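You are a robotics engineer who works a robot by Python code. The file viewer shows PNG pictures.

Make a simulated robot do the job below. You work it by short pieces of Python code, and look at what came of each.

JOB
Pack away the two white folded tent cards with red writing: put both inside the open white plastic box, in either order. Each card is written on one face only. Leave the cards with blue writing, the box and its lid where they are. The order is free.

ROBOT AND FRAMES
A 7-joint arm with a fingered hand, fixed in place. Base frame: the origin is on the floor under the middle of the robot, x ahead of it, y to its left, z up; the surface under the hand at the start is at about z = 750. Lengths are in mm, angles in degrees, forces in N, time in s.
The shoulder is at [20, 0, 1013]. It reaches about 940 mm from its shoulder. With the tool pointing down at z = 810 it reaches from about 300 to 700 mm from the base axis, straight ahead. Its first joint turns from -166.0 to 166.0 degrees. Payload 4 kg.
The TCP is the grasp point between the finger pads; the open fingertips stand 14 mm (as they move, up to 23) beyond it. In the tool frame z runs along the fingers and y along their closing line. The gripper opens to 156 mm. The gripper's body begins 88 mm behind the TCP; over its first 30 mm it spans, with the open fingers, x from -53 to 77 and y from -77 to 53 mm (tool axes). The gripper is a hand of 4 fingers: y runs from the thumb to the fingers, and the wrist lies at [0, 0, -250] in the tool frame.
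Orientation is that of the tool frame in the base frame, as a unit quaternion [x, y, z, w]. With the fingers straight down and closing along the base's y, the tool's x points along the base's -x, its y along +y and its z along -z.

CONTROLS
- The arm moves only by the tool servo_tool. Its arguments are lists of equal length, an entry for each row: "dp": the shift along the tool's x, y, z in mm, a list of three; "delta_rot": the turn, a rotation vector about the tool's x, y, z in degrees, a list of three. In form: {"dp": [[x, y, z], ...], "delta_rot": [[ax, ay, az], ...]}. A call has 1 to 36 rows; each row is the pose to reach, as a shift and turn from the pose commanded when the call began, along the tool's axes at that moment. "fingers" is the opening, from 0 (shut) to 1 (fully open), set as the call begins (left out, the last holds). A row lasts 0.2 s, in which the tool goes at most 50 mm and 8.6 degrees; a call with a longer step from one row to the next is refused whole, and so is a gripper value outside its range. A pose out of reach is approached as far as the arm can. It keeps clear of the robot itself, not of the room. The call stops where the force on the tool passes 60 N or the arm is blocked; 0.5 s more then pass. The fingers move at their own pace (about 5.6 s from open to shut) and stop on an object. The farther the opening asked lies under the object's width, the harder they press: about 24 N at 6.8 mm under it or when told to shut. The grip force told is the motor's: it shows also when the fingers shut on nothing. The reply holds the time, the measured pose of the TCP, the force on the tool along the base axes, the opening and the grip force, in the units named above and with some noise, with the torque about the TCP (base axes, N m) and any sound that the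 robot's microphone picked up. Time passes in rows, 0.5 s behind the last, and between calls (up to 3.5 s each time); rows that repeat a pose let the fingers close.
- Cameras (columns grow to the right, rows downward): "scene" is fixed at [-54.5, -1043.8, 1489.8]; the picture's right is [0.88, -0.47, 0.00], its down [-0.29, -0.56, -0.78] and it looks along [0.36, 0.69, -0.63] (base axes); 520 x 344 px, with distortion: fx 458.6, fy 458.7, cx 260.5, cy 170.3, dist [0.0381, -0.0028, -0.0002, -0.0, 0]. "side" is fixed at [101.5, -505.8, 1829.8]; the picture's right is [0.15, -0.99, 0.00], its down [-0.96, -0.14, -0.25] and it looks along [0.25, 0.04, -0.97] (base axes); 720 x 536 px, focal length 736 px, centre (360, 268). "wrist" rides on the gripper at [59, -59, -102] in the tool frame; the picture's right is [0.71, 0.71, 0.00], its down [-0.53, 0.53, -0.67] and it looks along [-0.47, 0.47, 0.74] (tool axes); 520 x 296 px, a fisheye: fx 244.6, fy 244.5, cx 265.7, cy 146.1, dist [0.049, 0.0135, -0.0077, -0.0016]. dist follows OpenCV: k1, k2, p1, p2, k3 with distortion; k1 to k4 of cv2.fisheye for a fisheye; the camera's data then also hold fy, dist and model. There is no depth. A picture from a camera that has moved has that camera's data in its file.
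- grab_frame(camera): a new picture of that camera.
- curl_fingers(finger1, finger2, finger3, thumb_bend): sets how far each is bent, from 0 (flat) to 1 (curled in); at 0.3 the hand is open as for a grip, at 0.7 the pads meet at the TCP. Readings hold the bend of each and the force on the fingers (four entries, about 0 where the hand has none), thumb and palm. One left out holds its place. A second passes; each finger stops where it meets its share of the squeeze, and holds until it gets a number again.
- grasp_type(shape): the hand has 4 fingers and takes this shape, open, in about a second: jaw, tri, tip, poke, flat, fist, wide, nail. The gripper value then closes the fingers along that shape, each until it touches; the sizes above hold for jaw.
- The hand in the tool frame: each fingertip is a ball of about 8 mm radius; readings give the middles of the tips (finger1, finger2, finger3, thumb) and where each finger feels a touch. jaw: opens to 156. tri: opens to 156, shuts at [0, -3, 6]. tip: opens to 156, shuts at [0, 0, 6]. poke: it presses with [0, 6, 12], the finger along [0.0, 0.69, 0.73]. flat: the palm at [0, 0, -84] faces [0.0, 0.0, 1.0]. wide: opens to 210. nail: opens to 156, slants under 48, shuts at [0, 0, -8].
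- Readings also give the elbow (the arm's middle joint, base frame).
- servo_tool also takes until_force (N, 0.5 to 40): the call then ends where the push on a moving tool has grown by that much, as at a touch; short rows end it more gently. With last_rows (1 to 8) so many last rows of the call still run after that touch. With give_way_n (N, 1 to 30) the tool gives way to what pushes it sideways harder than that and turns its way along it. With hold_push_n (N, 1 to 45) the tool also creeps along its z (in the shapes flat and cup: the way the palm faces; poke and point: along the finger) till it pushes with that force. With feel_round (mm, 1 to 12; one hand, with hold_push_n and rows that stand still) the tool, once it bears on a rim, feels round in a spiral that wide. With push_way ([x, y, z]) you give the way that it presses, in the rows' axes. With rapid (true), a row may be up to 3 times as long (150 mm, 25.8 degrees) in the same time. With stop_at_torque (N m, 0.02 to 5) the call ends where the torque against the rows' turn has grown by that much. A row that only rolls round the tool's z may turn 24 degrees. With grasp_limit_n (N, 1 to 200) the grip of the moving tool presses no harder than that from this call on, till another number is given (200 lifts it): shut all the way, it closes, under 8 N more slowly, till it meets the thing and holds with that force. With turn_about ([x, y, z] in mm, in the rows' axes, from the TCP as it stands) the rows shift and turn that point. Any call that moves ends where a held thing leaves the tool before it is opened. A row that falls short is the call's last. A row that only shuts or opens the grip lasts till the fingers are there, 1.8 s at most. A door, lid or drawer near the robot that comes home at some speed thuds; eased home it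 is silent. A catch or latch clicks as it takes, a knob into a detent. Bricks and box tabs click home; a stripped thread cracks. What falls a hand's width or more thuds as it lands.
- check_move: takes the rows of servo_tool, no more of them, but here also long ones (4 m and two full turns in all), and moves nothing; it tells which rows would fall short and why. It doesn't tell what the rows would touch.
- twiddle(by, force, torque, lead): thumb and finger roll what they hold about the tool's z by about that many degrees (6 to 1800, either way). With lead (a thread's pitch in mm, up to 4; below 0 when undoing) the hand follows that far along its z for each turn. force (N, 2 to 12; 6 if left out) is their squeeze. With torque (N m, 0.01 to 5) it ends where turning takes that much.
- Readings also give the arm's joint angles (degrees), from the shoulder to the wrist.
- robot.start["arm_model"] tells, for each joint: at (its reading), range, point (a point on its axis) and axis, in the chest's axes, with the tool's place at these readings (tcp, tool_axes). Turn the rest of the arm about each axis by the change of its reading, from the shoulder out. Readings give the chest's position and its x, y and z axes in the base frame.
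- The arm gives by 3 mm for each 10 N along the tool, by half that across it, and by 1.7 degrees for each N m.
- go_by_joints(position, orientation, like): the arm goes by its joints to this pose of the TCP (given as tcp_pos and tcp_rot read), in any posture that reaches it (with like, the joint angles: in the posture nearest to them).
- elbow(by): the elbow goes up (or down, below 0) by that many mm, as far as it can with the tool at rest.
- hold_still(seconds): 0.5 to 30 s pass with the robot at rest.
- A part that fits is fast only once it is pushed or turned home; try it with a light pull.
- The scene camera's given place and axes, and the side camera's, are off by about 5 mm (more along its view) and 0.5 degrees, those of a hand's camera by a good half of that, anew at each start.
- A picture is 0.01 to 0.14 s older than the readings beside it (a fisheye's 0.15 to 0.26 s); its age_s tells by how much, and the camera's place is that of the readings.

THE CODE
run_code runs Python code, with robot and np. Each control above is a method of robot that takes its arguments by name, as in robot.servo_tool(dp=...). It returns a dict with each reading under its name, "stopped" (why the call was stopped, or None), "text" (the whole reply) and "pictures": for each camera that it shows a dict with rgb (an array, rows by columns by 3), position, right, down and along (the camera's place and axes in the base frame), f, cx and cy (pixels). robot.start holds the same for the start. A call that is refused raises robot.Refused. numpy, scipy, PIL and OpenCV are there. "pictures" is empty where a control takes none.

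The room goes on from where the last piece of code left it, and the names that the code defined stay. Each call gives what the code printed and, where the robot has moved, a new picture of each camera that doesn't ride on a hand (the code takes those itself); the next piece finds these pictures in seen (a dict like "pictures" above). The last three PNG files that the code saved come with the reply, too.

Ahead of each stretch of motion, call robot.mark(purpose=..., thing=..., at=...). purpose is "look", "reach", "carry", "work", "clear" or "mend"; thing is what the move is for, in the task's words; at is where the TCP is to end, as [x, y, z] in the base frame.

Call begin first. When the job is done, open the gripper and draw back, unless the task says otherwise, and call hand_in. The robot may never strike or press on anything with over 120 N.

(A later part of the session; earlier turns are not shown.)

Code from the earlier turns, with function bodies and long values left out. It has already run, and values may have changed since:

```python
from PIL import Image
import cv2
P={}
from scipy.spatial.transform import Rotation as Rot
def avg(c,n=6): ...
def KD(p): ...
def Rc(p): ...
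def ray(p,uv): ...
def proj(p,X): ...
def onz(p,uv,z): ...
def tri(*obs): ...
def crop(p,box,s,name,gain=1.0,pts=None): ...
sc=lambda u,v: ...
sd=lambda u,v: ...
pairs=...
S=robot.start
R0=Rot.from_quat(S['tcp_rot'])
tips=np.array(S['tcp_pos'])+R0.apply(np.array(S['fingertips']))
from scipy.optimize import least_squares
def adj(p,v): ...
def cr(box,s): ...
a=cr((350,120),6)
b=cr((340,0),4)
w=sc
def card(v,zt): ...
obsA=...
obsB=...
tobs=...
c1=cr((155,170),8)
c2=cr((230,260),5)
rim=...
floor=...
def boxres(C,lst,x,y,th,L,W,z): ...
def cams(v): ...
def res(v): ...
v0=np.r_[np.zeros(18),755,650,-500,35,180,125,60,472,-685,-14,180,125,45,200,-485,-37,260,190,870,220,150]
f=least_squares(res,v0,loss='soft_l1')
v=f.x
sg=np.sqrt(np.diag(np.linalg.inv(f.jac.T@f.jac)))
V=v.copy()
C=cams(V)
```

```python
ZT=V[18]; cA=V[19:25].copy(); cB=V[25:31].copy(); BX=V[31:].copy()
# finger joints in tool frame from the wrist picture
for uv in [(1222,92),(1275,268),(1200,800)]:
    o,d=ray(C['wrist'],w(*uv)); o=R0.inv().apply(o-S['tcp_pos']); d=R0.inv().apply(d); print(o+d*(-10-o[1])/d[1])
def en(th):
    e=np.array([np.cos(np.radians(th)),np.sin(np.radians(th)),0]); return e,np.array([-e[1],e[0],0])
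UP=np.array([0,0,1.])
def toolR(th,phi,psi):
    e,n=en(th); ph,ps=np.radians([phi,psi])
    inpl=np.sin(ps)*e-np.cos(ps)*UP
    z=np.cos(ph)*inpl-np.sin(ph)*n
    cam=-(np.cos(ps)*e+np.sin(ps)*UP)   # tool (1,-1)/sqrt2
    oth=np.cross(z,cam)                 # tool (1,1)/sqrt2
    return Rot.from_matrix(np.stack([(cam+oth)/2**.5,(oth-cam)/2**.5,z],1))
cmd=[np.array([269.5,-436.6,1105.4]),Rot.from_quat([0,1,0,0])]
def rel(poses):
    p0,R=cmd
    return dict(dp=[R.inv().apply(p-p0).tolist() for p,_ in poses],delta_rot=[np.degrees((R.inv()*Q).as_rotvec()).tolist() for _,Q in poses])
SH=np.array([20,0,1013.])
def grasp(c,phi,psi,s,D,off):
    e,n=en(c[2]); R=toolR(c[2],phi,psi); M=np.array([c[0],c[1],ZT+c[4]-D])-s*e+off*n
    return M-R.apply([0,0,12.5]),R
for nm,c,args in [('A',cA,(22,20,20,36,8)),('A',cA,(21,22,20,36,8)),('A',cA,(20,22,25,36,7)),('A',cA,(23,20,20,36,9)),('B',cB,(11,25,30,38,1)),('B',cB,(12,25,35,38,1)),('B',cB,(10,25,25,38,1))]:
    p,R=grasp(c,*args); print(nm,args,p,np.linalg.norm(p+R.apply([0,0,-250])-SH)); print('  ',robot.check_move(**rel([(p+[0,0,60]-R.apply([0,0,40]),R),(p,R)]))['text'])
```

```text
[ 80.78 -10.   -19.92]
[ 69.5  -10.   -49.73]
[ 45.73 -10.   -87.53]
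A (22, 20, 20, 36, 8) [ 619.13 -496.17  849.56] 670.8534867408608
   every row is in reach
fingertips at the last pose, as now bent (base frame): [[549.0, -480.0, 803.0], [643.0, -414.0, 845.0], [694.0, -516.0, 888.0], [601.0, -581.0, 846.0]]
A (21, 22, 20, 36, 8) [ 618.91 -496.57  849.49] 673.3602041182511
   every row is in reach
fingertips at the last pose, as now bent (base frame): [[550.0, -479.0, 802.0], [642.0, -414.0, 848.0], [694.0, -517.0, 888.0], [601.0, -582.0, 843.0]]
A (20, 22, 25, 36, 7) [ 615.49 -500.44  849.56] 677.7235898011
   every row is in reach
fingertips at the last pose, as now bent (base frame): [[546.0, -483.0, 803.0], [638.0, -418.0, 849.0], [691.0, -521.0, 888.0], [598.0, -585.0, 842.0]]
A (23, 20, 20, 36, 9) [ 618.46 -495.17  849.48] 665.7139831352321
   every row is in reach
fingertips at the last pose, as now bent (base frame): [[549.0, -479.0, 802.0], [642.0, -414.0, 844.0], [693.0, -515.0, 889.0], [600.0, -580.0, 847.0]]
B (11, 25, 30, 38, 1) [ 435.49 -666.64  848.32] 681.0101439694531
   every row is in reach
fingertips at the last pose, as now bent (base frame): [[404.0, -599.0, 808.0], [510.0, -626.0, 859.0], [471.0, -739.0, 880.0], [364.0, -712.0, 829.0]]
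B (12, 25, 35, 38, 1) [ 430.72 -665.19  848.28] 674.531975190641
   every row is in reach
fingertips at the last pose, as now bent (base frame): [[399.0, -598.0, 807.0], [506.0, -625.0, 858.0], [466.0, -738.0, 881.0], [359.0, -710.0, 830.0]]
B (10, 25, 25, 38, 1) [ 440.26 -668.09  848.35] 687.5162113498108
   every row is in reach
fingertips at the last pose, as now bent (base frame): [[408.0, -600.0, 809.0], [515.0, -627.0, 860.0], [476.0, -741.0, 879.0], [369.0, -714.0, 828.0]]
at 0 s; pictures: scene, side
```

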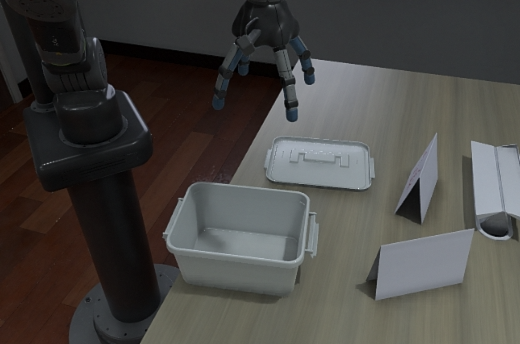

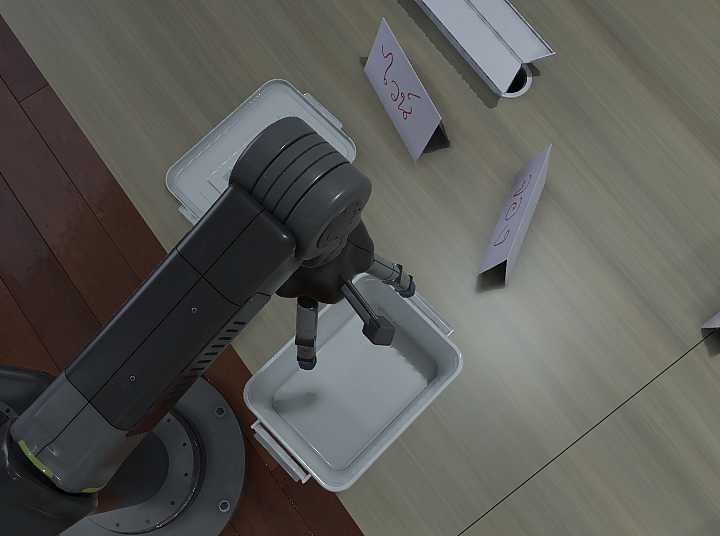

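```python
for args in [(18,22,25,34,5),(17,25,30,34,4),(18,20,30,34,5),(16,25,35,34,3),(19,20,25,34,5)]:
    p,R=grasp(cA,*args); print(args,p,np.linalg.norm(p+R.apply([0,0,-250])-SH),robot.check_move(**rel([(p+[0,0,60]-R.apply([0,0,40]),R),(p,R)]))['text'].split('\n')[0])
DIRS=np.array([[1,0],[0,1],[-1,0],[0,-1.]])
def finger(i,r):
    a=np.arcsin((r-44)/79); j=np.array([r,-90+79*np.cos(a)]); 
    q=np.vstack([np.linspace([44,-90],j,20),np.linspace(j,j+[0,26],10)])
    return np.c_[q[:,:1]*DIRS[i],q[:,1]]
def handpts(r):
    r=np.broadcast_to(r,4); t=np.linspace(0,2*np.pi,40)
    return {'fingers':(np.vstack([finger(i,r[i]) for i in range(4)]),10),'body':(np.vstack([np.c_[rr*np.cos(t),rr*np.sin(t),0*t+z] for z,rr in((-86,30),(-86,54),(-110,54),(-135,50))]),0),'cam':(np.array([[62,-62,-106.]]),21)}
def rimpts():
    e,n=en(BX[2]); a,b,rc=BX[3]/2,BX[4]/2,24; o=[]
    for k,(sx,sy) in enumerate([(1,1),(-1,1),(-1,-1),(1,-1)]):
        for t in np.linspace(0,np.pi/2,8)+k*np.pi/2: o.append([sx*(a-rc)+rc*np.cos(t),sy*(b-rc)+rc*np.sin(t)])
    o=np.array(o+o[:1]); o=np.vstack([np.linspace(u,v,max(2,int(np.linalg.norm(u-v)/3))) for u,v in zip(o[:-1],o[1:])])
    return np.array([BX[0],BX[1],BX[5]])+o[:,:1]*e+o[:,1:]*n
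RIM=rimpts()
from scipy.spatial.distance import cdist
def clear(p,R,r,Q,rq=3): return {k:round(cdist(p+R.apply(x),Q).min()-rad-rq,1) for k,(x,rad) in handpts(r).items()}
eb,nb=en(BX[2])
def inbox(c,off): 
    q=np.array(c); q[:2]=BX[:2]+off*nb[:2]; q[2]=BX[2]; return q
def ridge(c,z): m=card(c,z); return np.linspace(m['rn'],m['rf'],90)
for offA,offB in[(-29,37),(29,-37)]:
  for nm,c,args,off in [('A',cA,(16,22,28,34,0),offA),('B',cB,(10,25,30,36,0),offB)]:
    p,R=grasp(inbox(c,off),*args); p=p+[0,0,3]
    print(nm,off,'rim',clear(p,R,24,RIM),clear(p,R,45,RIM)['fingers'],'own',clear(p,R,24,ridge(inbox(c,off),ZT+3),0), clear(p,R,45,ridge(inbox(cA,offA),ZT+3),0) if nm=='B' else '')
    print('   ',robot.check_move(**rel([(p+[0,0,150],R),(p,R)]))['text'].split('\n')[0])
```

```text
(18, 22, 25, 34, 5) [ 616.83 -502.45  851.69] 688.4202176477539 every row is in reach
(17, 25, 30, 34, 4) [ 612.94 -506.65  851.5 ] 690.7810544226722 every row is in reach
(18, 20, 30, 34, 5) [ 613.05 -505.1   851.84] 689.2073785378992 every row is in reach
(16, 25, 35, 34, 3) [ 609.52 -510.53  851.56] 695.4796616595021 would fall short: row 1 (row 1: the arm is stretched; short by 6.0 mm and 0.0 degrees; another posture of the arm reaches the last pose)
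(19, 20, 25, 34, 5) [ 617.05 -502.04  851.78] 685.7551104561846 every row is in reach
A -29 rim {'fingers': np.float64(35.3), 'body': np.float64(37.6), 'cam': np.float64(32.0)} 18.9 own {'fingers': np.float64(-2.4), 'body': np.float64(46.3), 'cam': np.float64(58.9)} 
    every row is in reach
B 37 rim {'fingers': np.float64(11.5), 'body': np.float64(33.9), 'cam': np.float64(31.7)} 1.2 own {'fingers': np.float64(2.3), 'body': np.float64(42.7), 'cam': np.float64(57.5)} {'fingers': np.float64(27.3), 'body': np.float64(61.7), 'cam': np.float64(94.4)}
    every row is in reach
A 29 rim {'fingers': np.float64(13.9), 'body': np.float64(35.0), 'cam': np.float64(32.0)} 4.1 own {'fingers': np.float64(-2.4), 'body': np.float64(46.3), 'cam': np.float64(58.9)} 
    every row is in reach
B -37 rim {'fingers': np.float64(27.1), 'body': np.float64(33.9), 'cam': np.float64(31.7)} 11.2 own {'fingers': np.float64(2.3), 'body': np.float64(42.7), 'cam': np.float64(57.5)} {'fingers': np.float64(14.1), 'body': np.float64(33.3), 'cam': np.float64(67.7)}
    every row is in reach
at 0 s; pictures: scene, side
```

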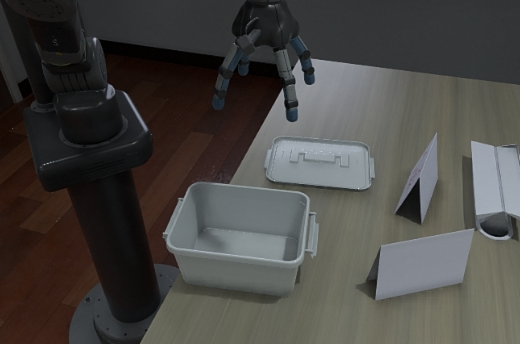

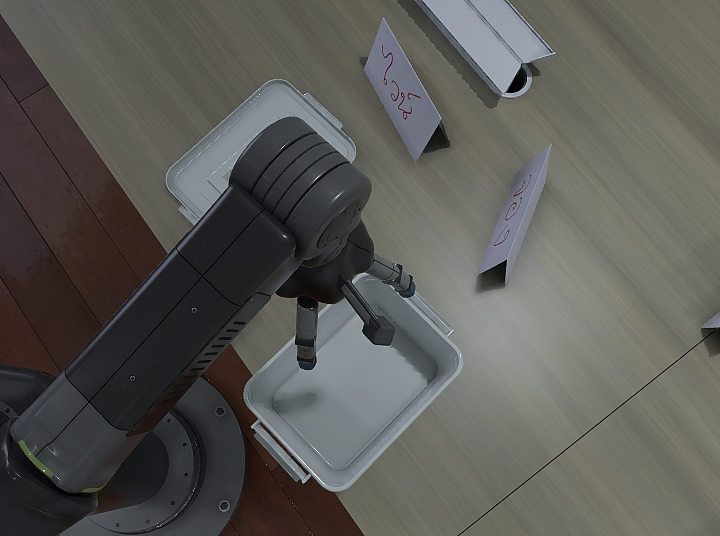

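```python
from scipy.spatial.transform import Slerp
from scipy.interpolate import BSpline
def ease(n): t=np.arange(1,n+1)/n; return t*t*(3-2*t)
def curve(ctrl,R1,n,r0=0.,r1=1.):
    ctrl=np.array([cmd[0]]+list(ctrl)); k=min(2,len(ctrl)-1)
    sp=BSpline(np.r_[[0]*k,np.linspace(0,1,len(ctrl)-k+1),[1]*k],ctrl,k); X=sp(np.linspace(0,1,600))
    s=np.r_[0,np.cumsum(np.linalg.norm(np.diff(X,axis=0),axis=1))]; s/=s[-1]; sl=Slerp([0,1],Rot.concatenate([cmd[1],R1]))
    return [(np.array([np.interp(u,s,X[:,i]) for i in range(3)]),sl(float(np.clip((u-r0)/(r1-r0),0,1)))) for u in ease(n)]
def steps(ps):
    q=[tuple(cmd)]+ps; return max(np.linalg.norm(x[0]-y[0]) for x,y in zip(q,q[1:])),max(np.degrees((x[1].inv()*y[1]).magnitude()) for x,y in zip(q,q[1:]))
def go(ps,**k):
    global last
    last=robot.servo_tool(**rel(ps),**k); print(last['text'])
    if last['stopped']: cmd[:]=[np.array(last['tcp_pos']),Rot.from_quat(last['tcp_rot'])]
    else: cmd[:]=list(ps[-1])
    print('aim',ps[-1][0],'err',np.array(last['tcp_pos'])-ps[-1][0],np.degrees((Rot.from_quat(last['tcp_rot'])*ps[-1][1].inv()).as_rotvec())); return last
def wadj(p):
    Rd=Rot.from_matrix(Rc(p)@Rc(P['wrist']).T); return adj(p,np.r_[Rd.apply(V[12:15]),Rd.apply(V[15:18])])
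def look(): return {'scene':adj(avg('scene',4),V[:6]),'side':adj(avg('side',4),V[6:12]),'wrist':wadj(avg('wrist',4))}
pA,RA=grasp(cA,19.5,20,22,34,5)
pre=pA+[0,0,45]-RA.apply([0,0,30])+np.array([-8,8,0])
ps=curve([pre+[-70,45,110],pre],RA,14)
ck=robot.check_move(**rel(ps+[(pA,RA)]))['text']; print(steps(ps),ck)
if ck.startswith('every'):
    robot.mark(purpose='reach',thing='first tent card with red writing',at=pA.tolist())
    go(ps,fingers=0.52)
    L=look(); pts=np.array(list(card(cA,ZT).values()))
    crop(L['wrist'],(0,0,520,296),3,'a.png',1.6,proj(L['wrist'],np.vstack([pts,ridge(cA,ZT)[::8]])))
    crop(L['scene'],(300,50,520,250),5,'b.png',1.4,proj(L['scene'],np.vstack([pts,cmd[0]+cmd[1].apply(last['fingertips'])])))
    crop(L['side'],(280,0,520,220),5,'c.png',1.4,proj(L['side'],np.vstack([pts,cmd[0]+cmd[1].apply(last['fingertips'])])))
```

```text
(np.float64(41.26668826536607), np.float64(3.264373587730515)) every row is in reach
fingertips at the last pose, as now bent (base frame): [[548.0, -483.0, 807.0], [642.0, -418.0, 849.0], [696.0, -520.0, 887.0], [602.0, -585.0, 846.0]]
clock: 3.2
tcp_pos: [599.1, -488.7, 923.8]
tcp_rot: [0.114, 0.965, -0.021, 0.237]
wrist_force: [0.1, 0.5, -0.5]
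moment: [0.03, 0.03, -0.01]
finger_gap: 81.5
finger_force: 0.0
shape: jaw
bend: [0.49, 0.49, 0.49, 0.49]
finger forces: [0.0, 0.1, 0.1, 0.1, 0.0, 0.1]
fingertips: [[48.7, 0.4, 5.7], [-0.2, 47.8, 6.3], [-47.5, 0.4, 5.6], [0.4, -49.3, 5.8]]
joint angles: [-113.8, -69.7, -110.5, 41.9, 126.5, -65.8, 74.4]
elbow: [175.1, -270.0, 1115.3]
joints allow a turn about the tool's z of: [100.0, -250.0]
chest position: [-0.9, 0.5, 1012.4]
chest axes: [[1.0, 0.0, 0.0], [0.0, 1.0, 0.0], [0.0, 0.0, 1.0]]
aim [ 597.78 -489.59  923.32] err [1.32 0.89 0.48] [-0.34  0.2  -0.15]
at 3 s; pictures: scene, side, a.png, b.png, c.png
```

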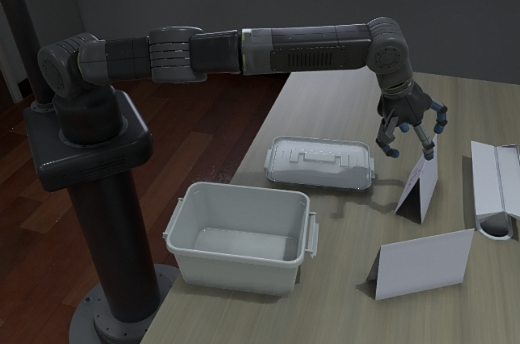

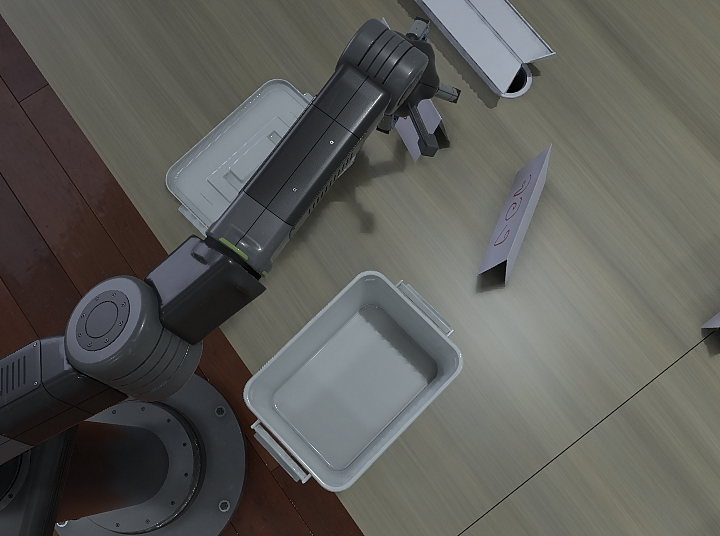

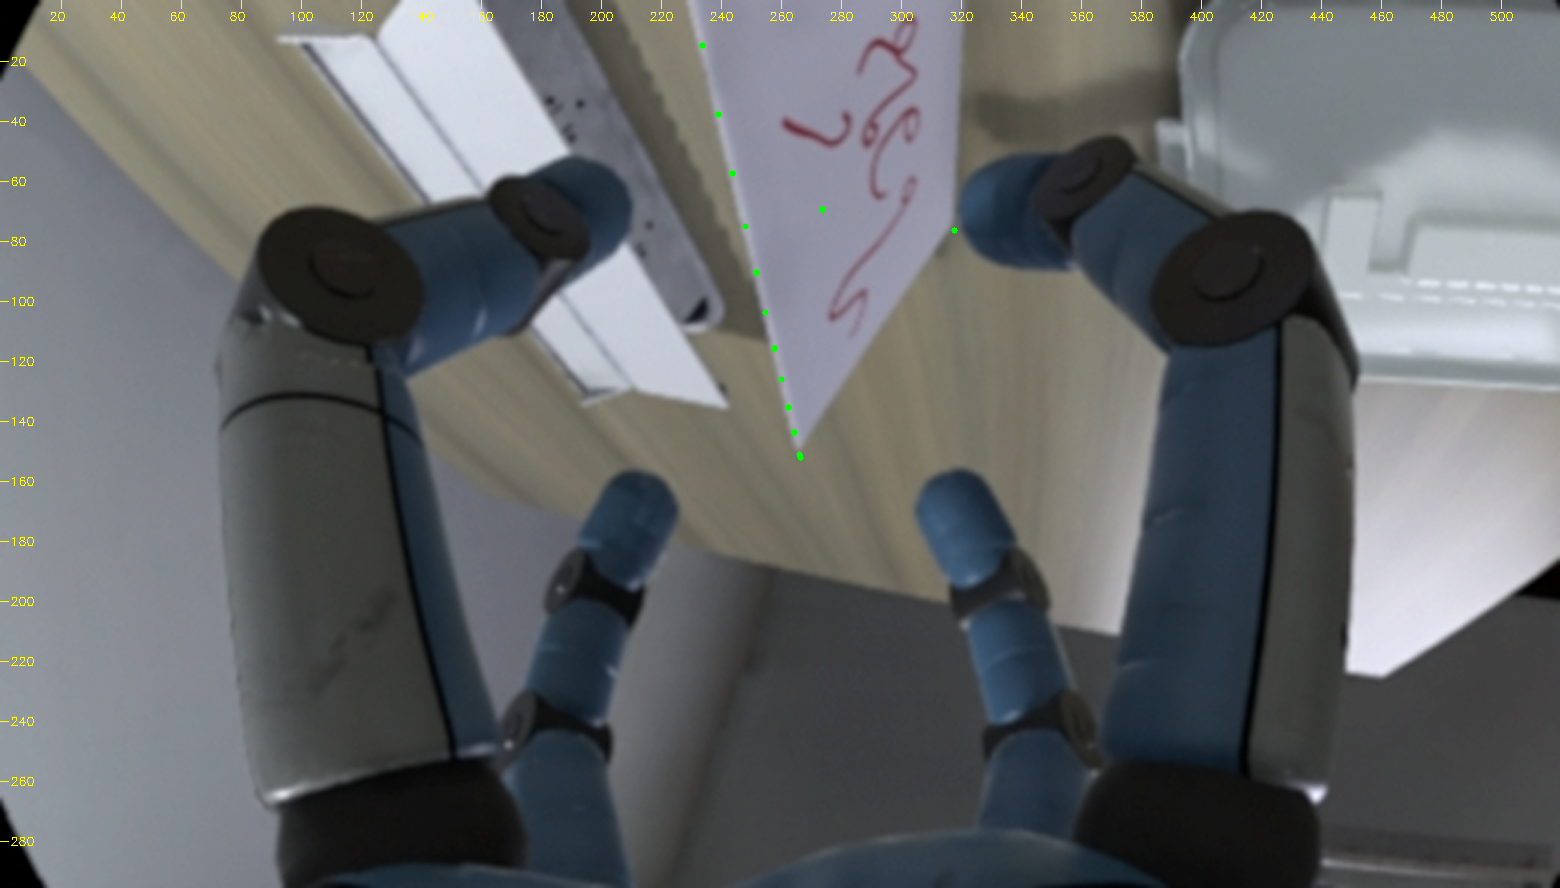

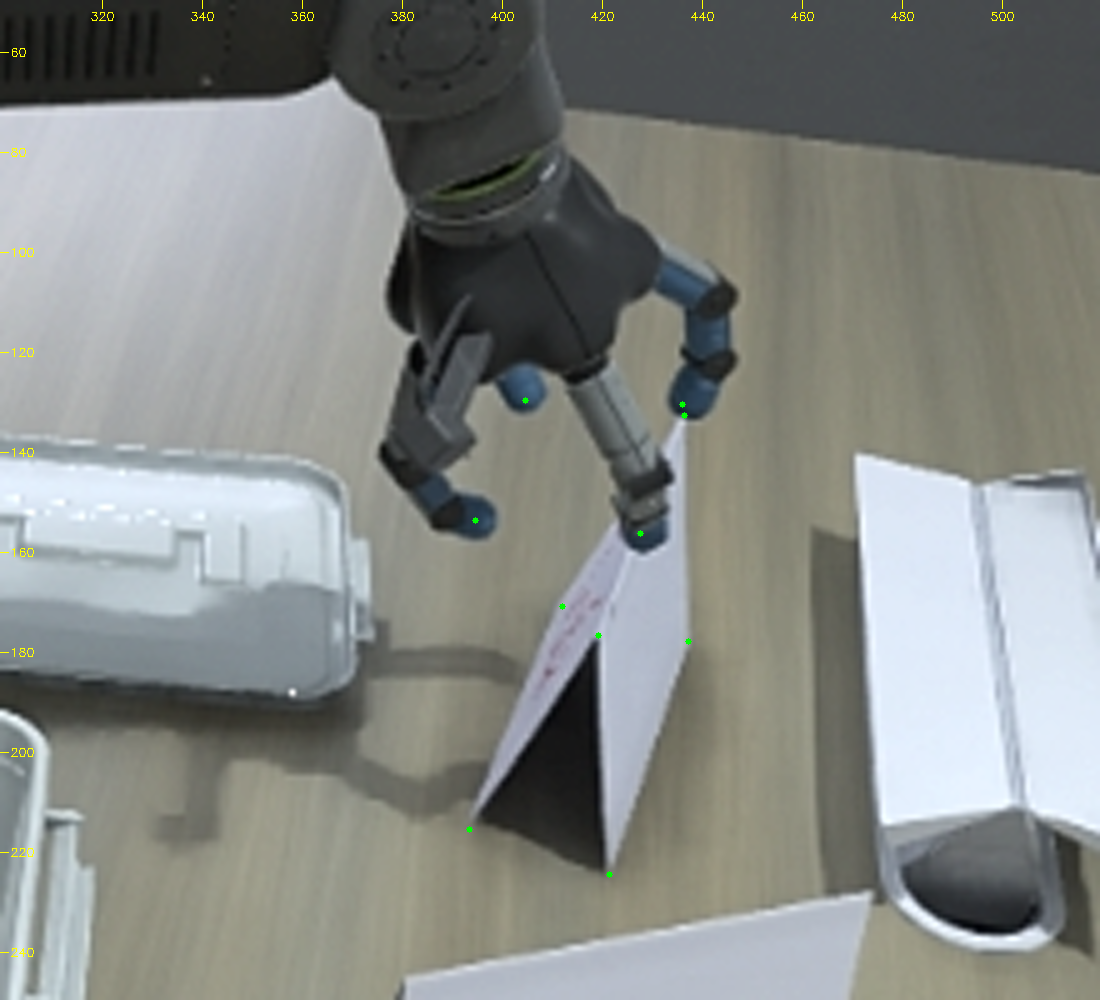

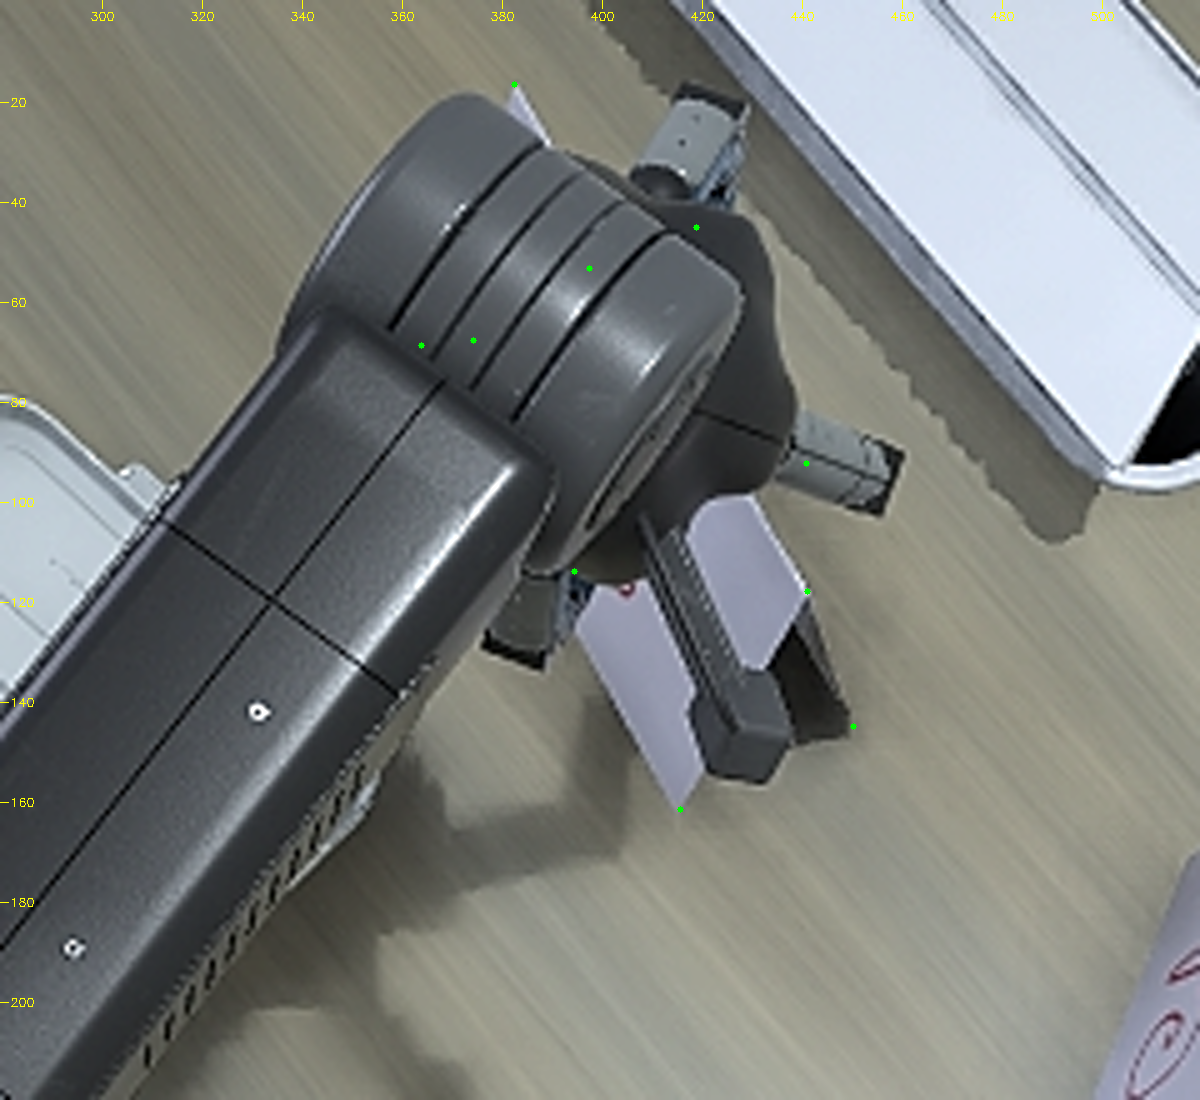

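```python
Rm=Rot.from_quat(last['tcp_rot'])
for uv in [(1085,178),(1230,278)]:
    o,d=ray(L['wrist'],w(*uv)); o=Rm.inv().apply(o-last['tcp_pos']); d=Rm.inv().apply(d); print(o+d*(-10-o[1])/d[1])
def finger(i,r):
    I=lambda y: np.interp(r,[8,48,86],y)
    J=np.array([[44,-90],[I([50,70,69.5]),I([-43,-50,-50])],[I([29,63,81]),I([-15,-18,-20])],[r,6]])
    q=np.vstack([np.linspace(x,y,10) for x,y in zip(J,J[1:])]); return np.c_[q[:,:1]*DIRS[i],q[:,1]]
def grasp(c,phi,psi,s,D,off):
    e,n=en(c[2]); R=toolR(c[2],phi,psi); M=np.array([c[0],c[1],ZT+c[4]-D])-s*e+off*n
    return M-R.apply([0,0,6]),R
for offA,offB in[(-29,37),(29,-37)]:
  for nm,c,args,off in [('A',cA,(16,20,22,34,0),offA),('A',cA,(16,12,22,34,0),offA),('A',cA,(16,20,22,28,0),offA),('B',cB,(10,28,30,34,0),offB),('B',cB,(14,22,30,34,0),offB),('B',cB,(5,35,30,34,0),offB)]:
    p,R=grasp(inbox(c,off),*args); p=p+[0,0,3]
    print(nm,args,off,'rim',clear(p,R,24,RIM)['fingers'],clear(p,R,34,RIM)['fingers'], clear(p,R,34,ridge(inbox(cA,offA),ZT+3),0)['fingers'] if nm=='B' else '')
for c,args in [(cA,(19.5,20,22,34,7)),(cA,(20,20,22,34,7)),(cA,(21,15,22,34,8)),(cB,(10,28,30,34,0)),(cB,(14,22,30,34,0)),(cB,(5,35,30,34,0))]:
    p,R=grasp(c,*args); print(args,p,np.linalg.norm(p+R.apply([0,0,-250])-SH))
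```

```text
[ 60.41 -10.   -18.07]
[ 65.15 -10.   -48.01]
A (16, 20, 22, 34, 0) -29 rim 25.5 21.0 
A (16, 12, 22, 34, 0) -29 rim 26.0 20.9 
A (16, 20, 22, 28, 0) -29 rim 26.1 20.9 
B (10, 28, 30, 34, 0) 37 rim -7.9 -10.9 22.3
B (14, 22, 30, 34, 0) 37 rim -9.9 -10.3 26.0
B (5, 35, 30, 34, 0) 37 rim -2.8 -5.6 20.4
A (16, 20, 22, 34, 0) 29 rim -4.6 -8.0 
A (16, 12, 22, 34, 0) 29 rim -3.8 -7.2 
A (16, 20, 22, 28, 0) 29 rim -4.1 -7.9 
B (10, 28, 30, 34, 0) -37 rim 10.9 7.4 5.0
B (14, 22, 30, 34, 0) -37 rim 15.8 11.5 0.6
B (5, 35, 30, 34, 0) -37 rim 5.2 1.9 12.5
(19.5, 20, 22, 34, 7) [ 621.27 -499.16  845.99] 684.212171388881
(20, 20, 22, 34, 7) [ 621.24 -499.12  845.97] 682.1428843390794
(21, 15, 22, 34, 8) [ 621.   -497.95  846.08] 681.5285180257742
(10, 28, 30, 34, 0) [ 437.24 -669.51  846.41] 678.914277155566
(14, 22, 30, 34, 0) [ 437.92 -669.26  846.59] 684.2785815932122
(5, 35, 30, 34, 0) [ 436.48 -669.85  846.09] 676.5831541210081
at 3 s; pictures: none, as the robot has not moved
```

```python
def finger(i,r):
    I=lambda y: np.interp(r,[8,48,86],y)
    J=np.array([[44,-90],[I([50,66,69.5]),I([-43,-48,-50])],[I([29,61,81]),I([-15,-18,-20])],[r,6]])
    q=np.vstack([np.linspace(x,y,10) for x,y in zip(J,J[1:])]); return np.c_[q[:,:1]*DIRS[i],q[:,1]]
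def surf(m):
    return np.vstack([np.linspace(m['rn']+(m[k+'n']-m['rn'])*t,m['rf']+(m[k+'f']-m['rf'])*t,60) for k in 'lb' for t in np.linspace(0,1,40)])
pA,RA=grasp(cA,20,20,22,32,6); eA,nA=en(cA[2])
ps=curve([pA+[0,0,45]-18*eA,pA],RA,7)
for p,R in ps: print(p,round(np.linalg.norm(p+R.apply([0,0,-250])-SH)),clear(p,R,48,surf(card(cA,ZT)),0))
print(robot.check_move(**rel(ps))['text'])
for args in [(10,28,30,30,0),(5,33,30,30,0),(7,30,35,30,0),(2,36,35,30,0),(5,30,40,28,0)]:
    p,R=grasp(inbox(cB,27),*args); p=p+[0,0,3]; g,Rg=grasp(cB,*args)
    print(args,round(np.linalg.norm(g+Rg.apply([0,0,-250])-SH)),clear(p,R,22,RIM),clear(p,R,32,RIM)['fingers'], clear(p,R,32,ridge(inbox(cA,-35),ZT+3),0)['fingers'])
```

```text
[ 598.92 -491.96  919.62] 673 {'fingers': np.float64(29.2), 'body': np.float64(119.1), 'cam': np.float64(120.4)}
[ 602.04 -497.06  909.56] 677 {'fingers': np.float64(21.2), 'body': np.float64(107.9), 'cam': np.float64(110.3)}
[ 606.66 -501.56  894.92] 680 {'fingers': np.float64(13.3), 'body': np.float64(92.3), 'cam': np.float64(96.2)}
[ 611.93 -503.36  878.41] 683 {'fingers': np.float64(11.9), 'body': np.float64(75.0), 'cam': np.float64(80.9)}
[ 616.85 -502.6   863.2 ] 683 {'fingers': np.float64(10.3), 'body': np.float64(59.4), 'cam': np.float64(67.6)}
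[ 620.44 -500.85  852.2 ] 683 {'fingers': np.float64(8.3), 'body': np.float64(48.4), 'cam': np.float64(58.7)}
[ 621.82 -499.94  847.97] 683 {'fingers': np.float64(7.5), 'body': np.float64(44.3), 'cam': np.float64(55.5)}
every row is in reach
fingertips at the last pose, as now bent (base frame): [[583.0, -491.0, 821.0], [635.0, -455.0, 844.0], [665.0, -511.0, 866.0], [613.0, -549.0, 843.0]]
(10, 28, 30, 30, 0) 679 {'fingers': np.float64(3.8), 'body': np.float64(29.6), 'cam': np.float64(27.3)} 0.9 19.9
(5, 33, 30, 30, 0) 682 {'fingers': np.float64(7.9), 'body': np.float64(23.2), 'cam': np.float64(25.2)} 5.1 15.8
(7, 30, 35, 30, 0) 680 {'fingers': np.float64(6.1), 'body': np.float64(27.6), 'cam': np.float64(30.6)} 3.2 18.2
(2, 36, 35, 30, 0) 681 {'fingers': np.float64(8.2), 'body': np.float64(21.0), 'cam': np.float64(29.1)} 5.8 16.4
(5, 30, 40, 28, 0) 683 {'fingers': np.float64(7.7), 'body': np.float64(31.2), 'cam': np.float64(36.2)} 4.2 17.9
at 3 s; pictures: scene, side
```

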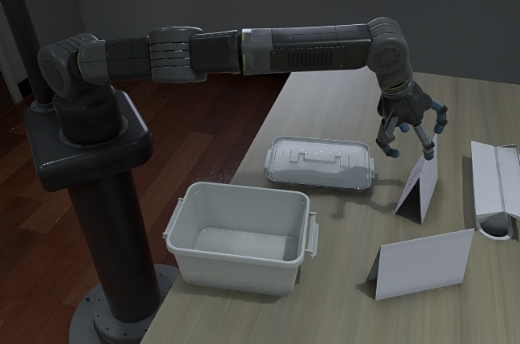

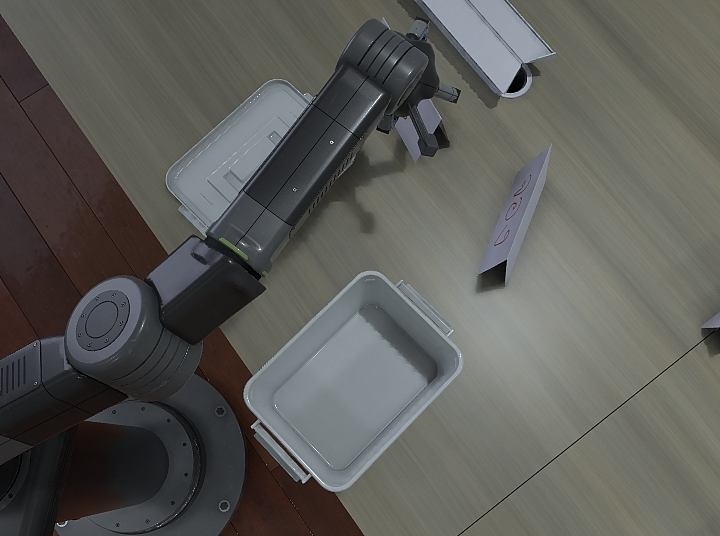

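```python
robot.mark(purpose='reach',thing='first tent card with red writing',at=pA.tolist())
go(ps)
if not last['stopped']:
    go([(pA,RA)]*2,fingers=0,grasp_limit_n=6)
def show(L,m,sb,db,s1=5,s2=5):
    pts=np.array(list(m.values())); tp=np.array(last['tcp_pos'])+Rot.from_quat(last['tcp_rot']).apply(last['fingertips'])
    crop(L['wrist'],(0,0,520,296),3,'a.png',1.6,proj(L['wrist'],np.vstack([pts,np.linspace(m['rn'],m['rf'],12)])))
    crop(L['scene'],sb,s1,'b.png',1.4,proj(L['scene'],pts)); crop(L['side'],db,s2,'c.png',1.4,proj(L['side'],pts))
L=look(); show(L,card(cA,ZT),(340,90,500,250),(320,0,500,180),6,5)
```

```text
clock: 5.0
tcp_pos: [620.8, -500.7, 849.6]
tcp_rot: [0.112, 0.964, -0.019, 0.242]
wrist_force: [-0.1, 0.2, -0.8]
moment: [-0.01, 0.02, 0.0]
finger_gap: 81.5
finger_force: 0.1
shape: jaw
bend: [0.49, 0.49, 0.49, 0.49]
finger forces: [0.1, 0.0, 0.1, 0.0, 0.0, 0.0]
fingertips: [[48.7, 0.4, 5.7], [-0.2, 47.8, 6.3], [-47.5, 0.4, 5.6], [0.4, -49.3, 5.8]]
joint angles: [-119.3, -78.8, -110.5, 32.9, 123.0, -62.2, 70.6]
elbow: [207.0, -264.0, 1065.9]
joints allow a turn about the tool's z of: [100.0, -240.0]
chest position: [-0.9, 0.5, 1012.4]
chest axes: [[1.0, 0.0, 0.0], [0.0, 1.0, 0.0], [0.0, 0.0, 1.0]]
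aim [ 621.82 -499.94  847.97] err [-1.02 -0.76  1.63] [ 0.15 -0.13  0.29]
clock: 8.8
tcp_pos: [620.6, -500.8, 849.6]
tcp_rot: [0.112, 0.964, -0.019, 0.242]
wrist_force: [-0.8, -0.2, 0.4]
mean force: [0.08, 0.06, -0.05]
moment: [-0.01, -0.02, -0.03]
finger_gap: 0.1
finger_force: 5.7
shape: jaw
bend: [0.68, 0.68, 0.68, 0.7]
finger forces: [0.1, 0.1, 0.0, 0.0, 0.0, 0.1]
fingertips: [[10.1, 1.6, 8.4], [1.7, 9.3, 8.5], [-8.5, -0.6, 9.6], [0.6, -8.2, 8.3]]
joint angles: [-119.2, -78.8, -110.5, 33.0, 123.0, -62.2, 70.7]
elbow: [207.0, -264.0, 1065.9]
joints allow a turn about the tool's z of: [100.0, -240.0]
chest position: [-0.9, 0.5, 1012.4]
chest axes: [[1.0, 0.0, 0.0], [0.0, 1.0, 0.0], [0.0, 0.0, 1.0]]
aim [ 621.82 -499.94  847.97] err [-1.22 -0.86  1.63] [ 0.15 -0.13  0.29]
at 9 s; pictures: scene, side, a.png, b.png, c.png
```

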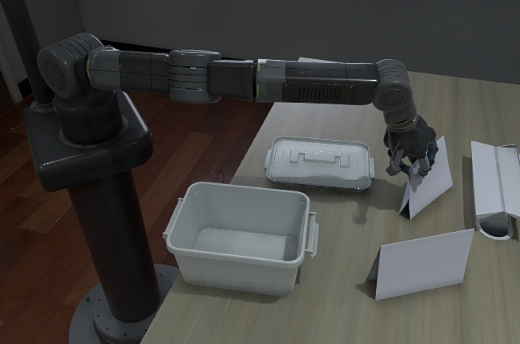

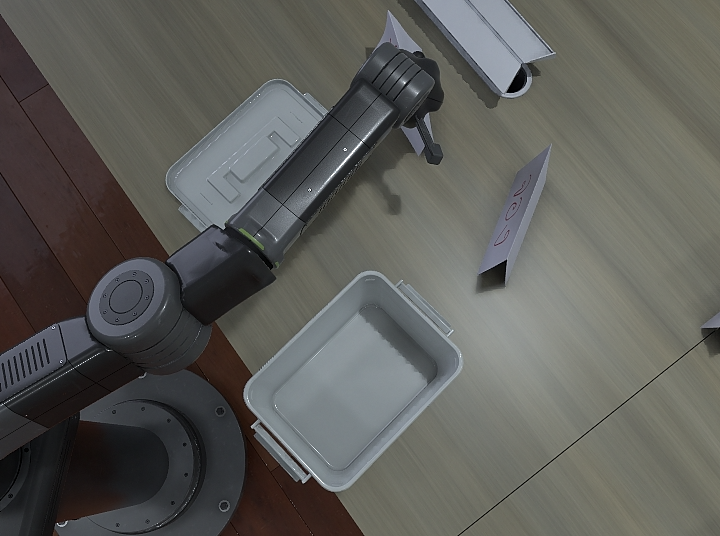

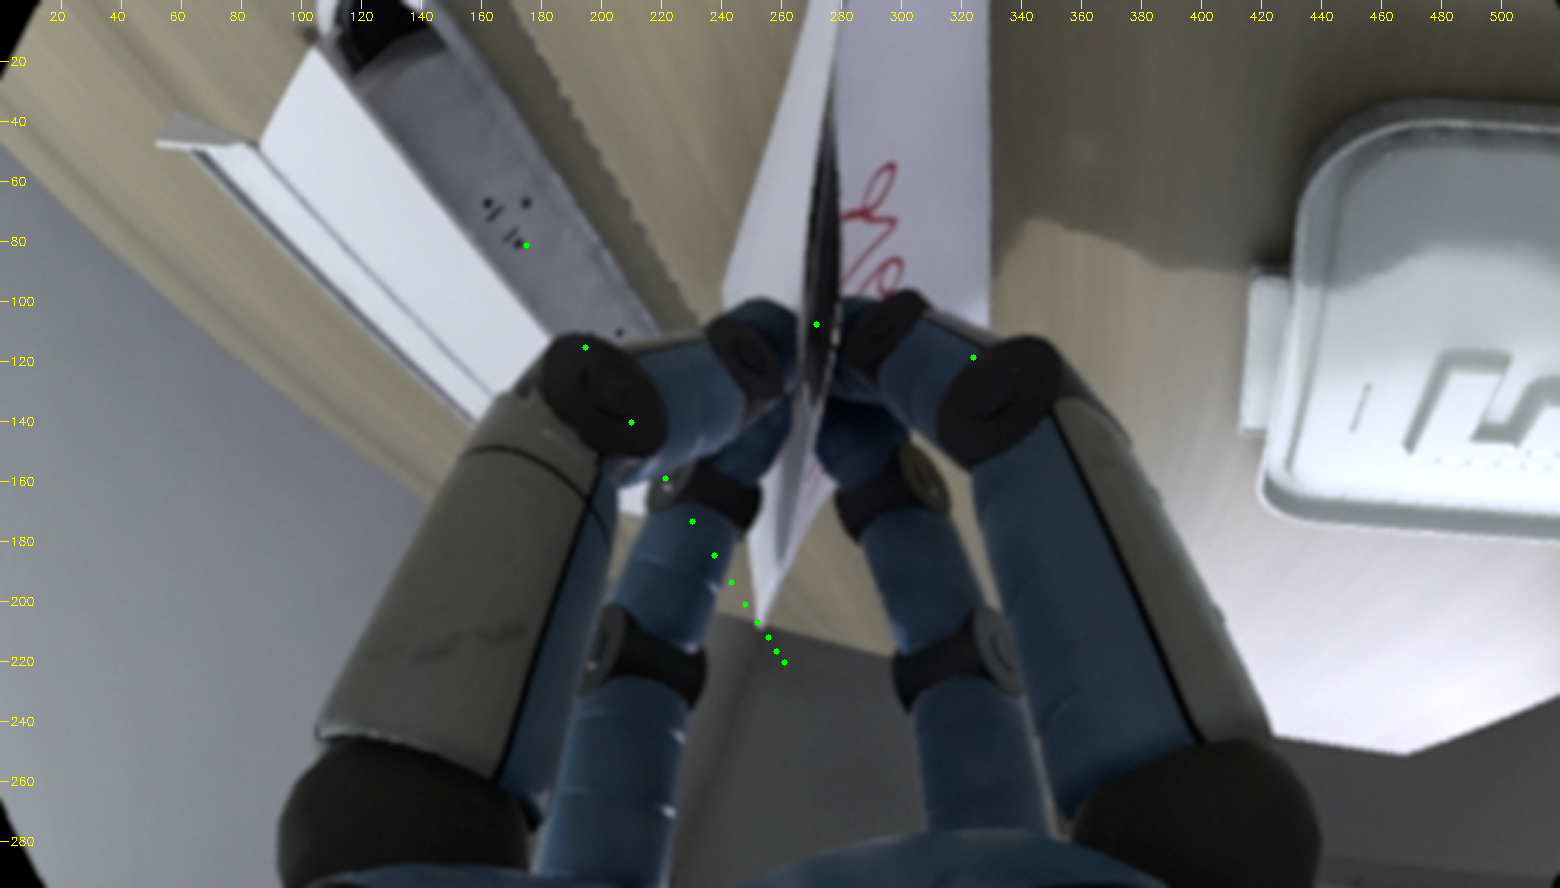

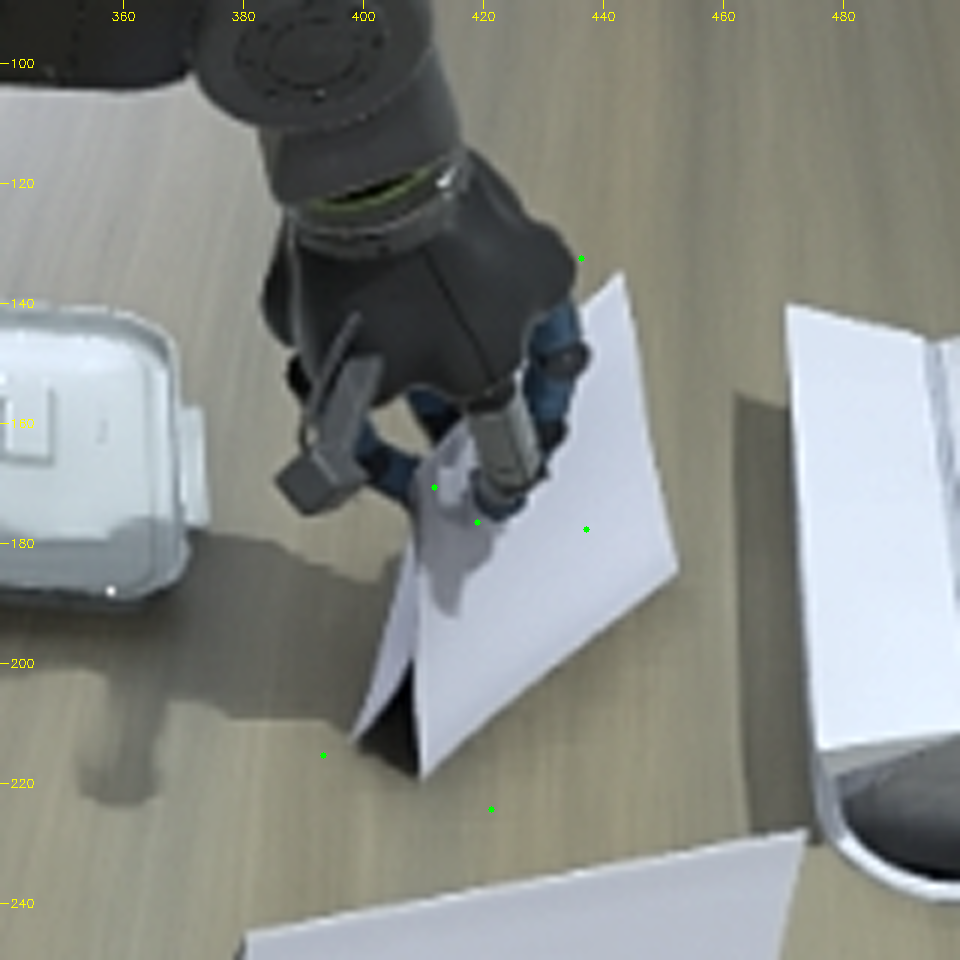

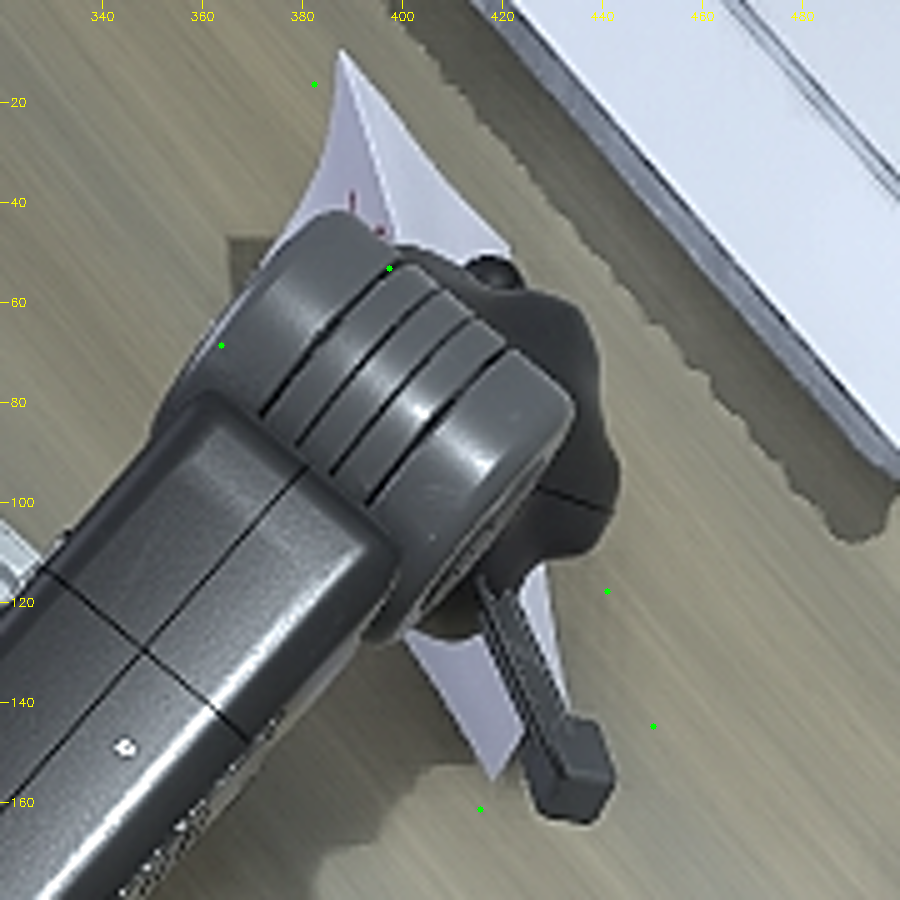

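```python
pBoxA,RBoxA=grasp(inbox(cA,-33),10,20,22,32,0)
robot.mark(purpose='carry',thing='first tent card with red writing',at=pBoxA.tolist())
ps=curve([pA+[-4,4,25],pA+[-22,20,65]],RA,7)
print(robot.check_move(**rel(ps))['text'])
go(ps)
L=look()
crop(L['wrist'],(0,0,520,296),3,'a.png',1.6);crop(L['scene'],(340,80,500,240),6,'b.png',1.4);crop(L['side'],(300,0,500,200),5,'c.png',1.4)
```

```text
every row is in reach
fingertips at the last pose, as now bent (base frame): [[596.0, -478.0, 901.0], [604.0, -473.0, 906.0], [611.0, -484.0, 910.0], [601.0, -489.0, 907.0]]
clock: 10.7
tcp_pos: [599.4, -479.9, 912.4]
tcp_rot: [0.112, 0.964, -0.019, 0.242]
wrist_force: [-0.8, -0.1, -0.8]
moment: [0.02, -0.01, -0.02]
finger_gap: 0.1
finger_force: 6.1
shape: jaw
bend: [0.68, 0.68, 0.68, 0.7]
finger forces: [0.0, 0.0, 0.0, 0.0, 0.0, 0.0]
fingertips: [[10.1, 1.6, 8.4], [1.7, 9.3, 8.5], [-8.5, -0.6, 9.6], [0.6, -8.2, 8.3]]
joint angles: [-111.6, -69.4, -110.2, 47.4, 125.5, -62.8, 77.0]
elbow: [166.1, -274.5, 1115.7]
joints allow a turn about the tool's z of: [100.0, -250.0]
chest position: [-0.9, 0.5, 1012.4]
chest axes: [[1.0, 0.0, 0.0], [0.0, 1.0, 0.0], [0.0, 0.0, 1.0]]
aim [ 599.82 -479.94  912.97] err [-0.42  0.04 -0.57] [ 0.15 -0.13  0.29]
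at 11 s; pictures: scene, side, a.png, b.png, c.png
```

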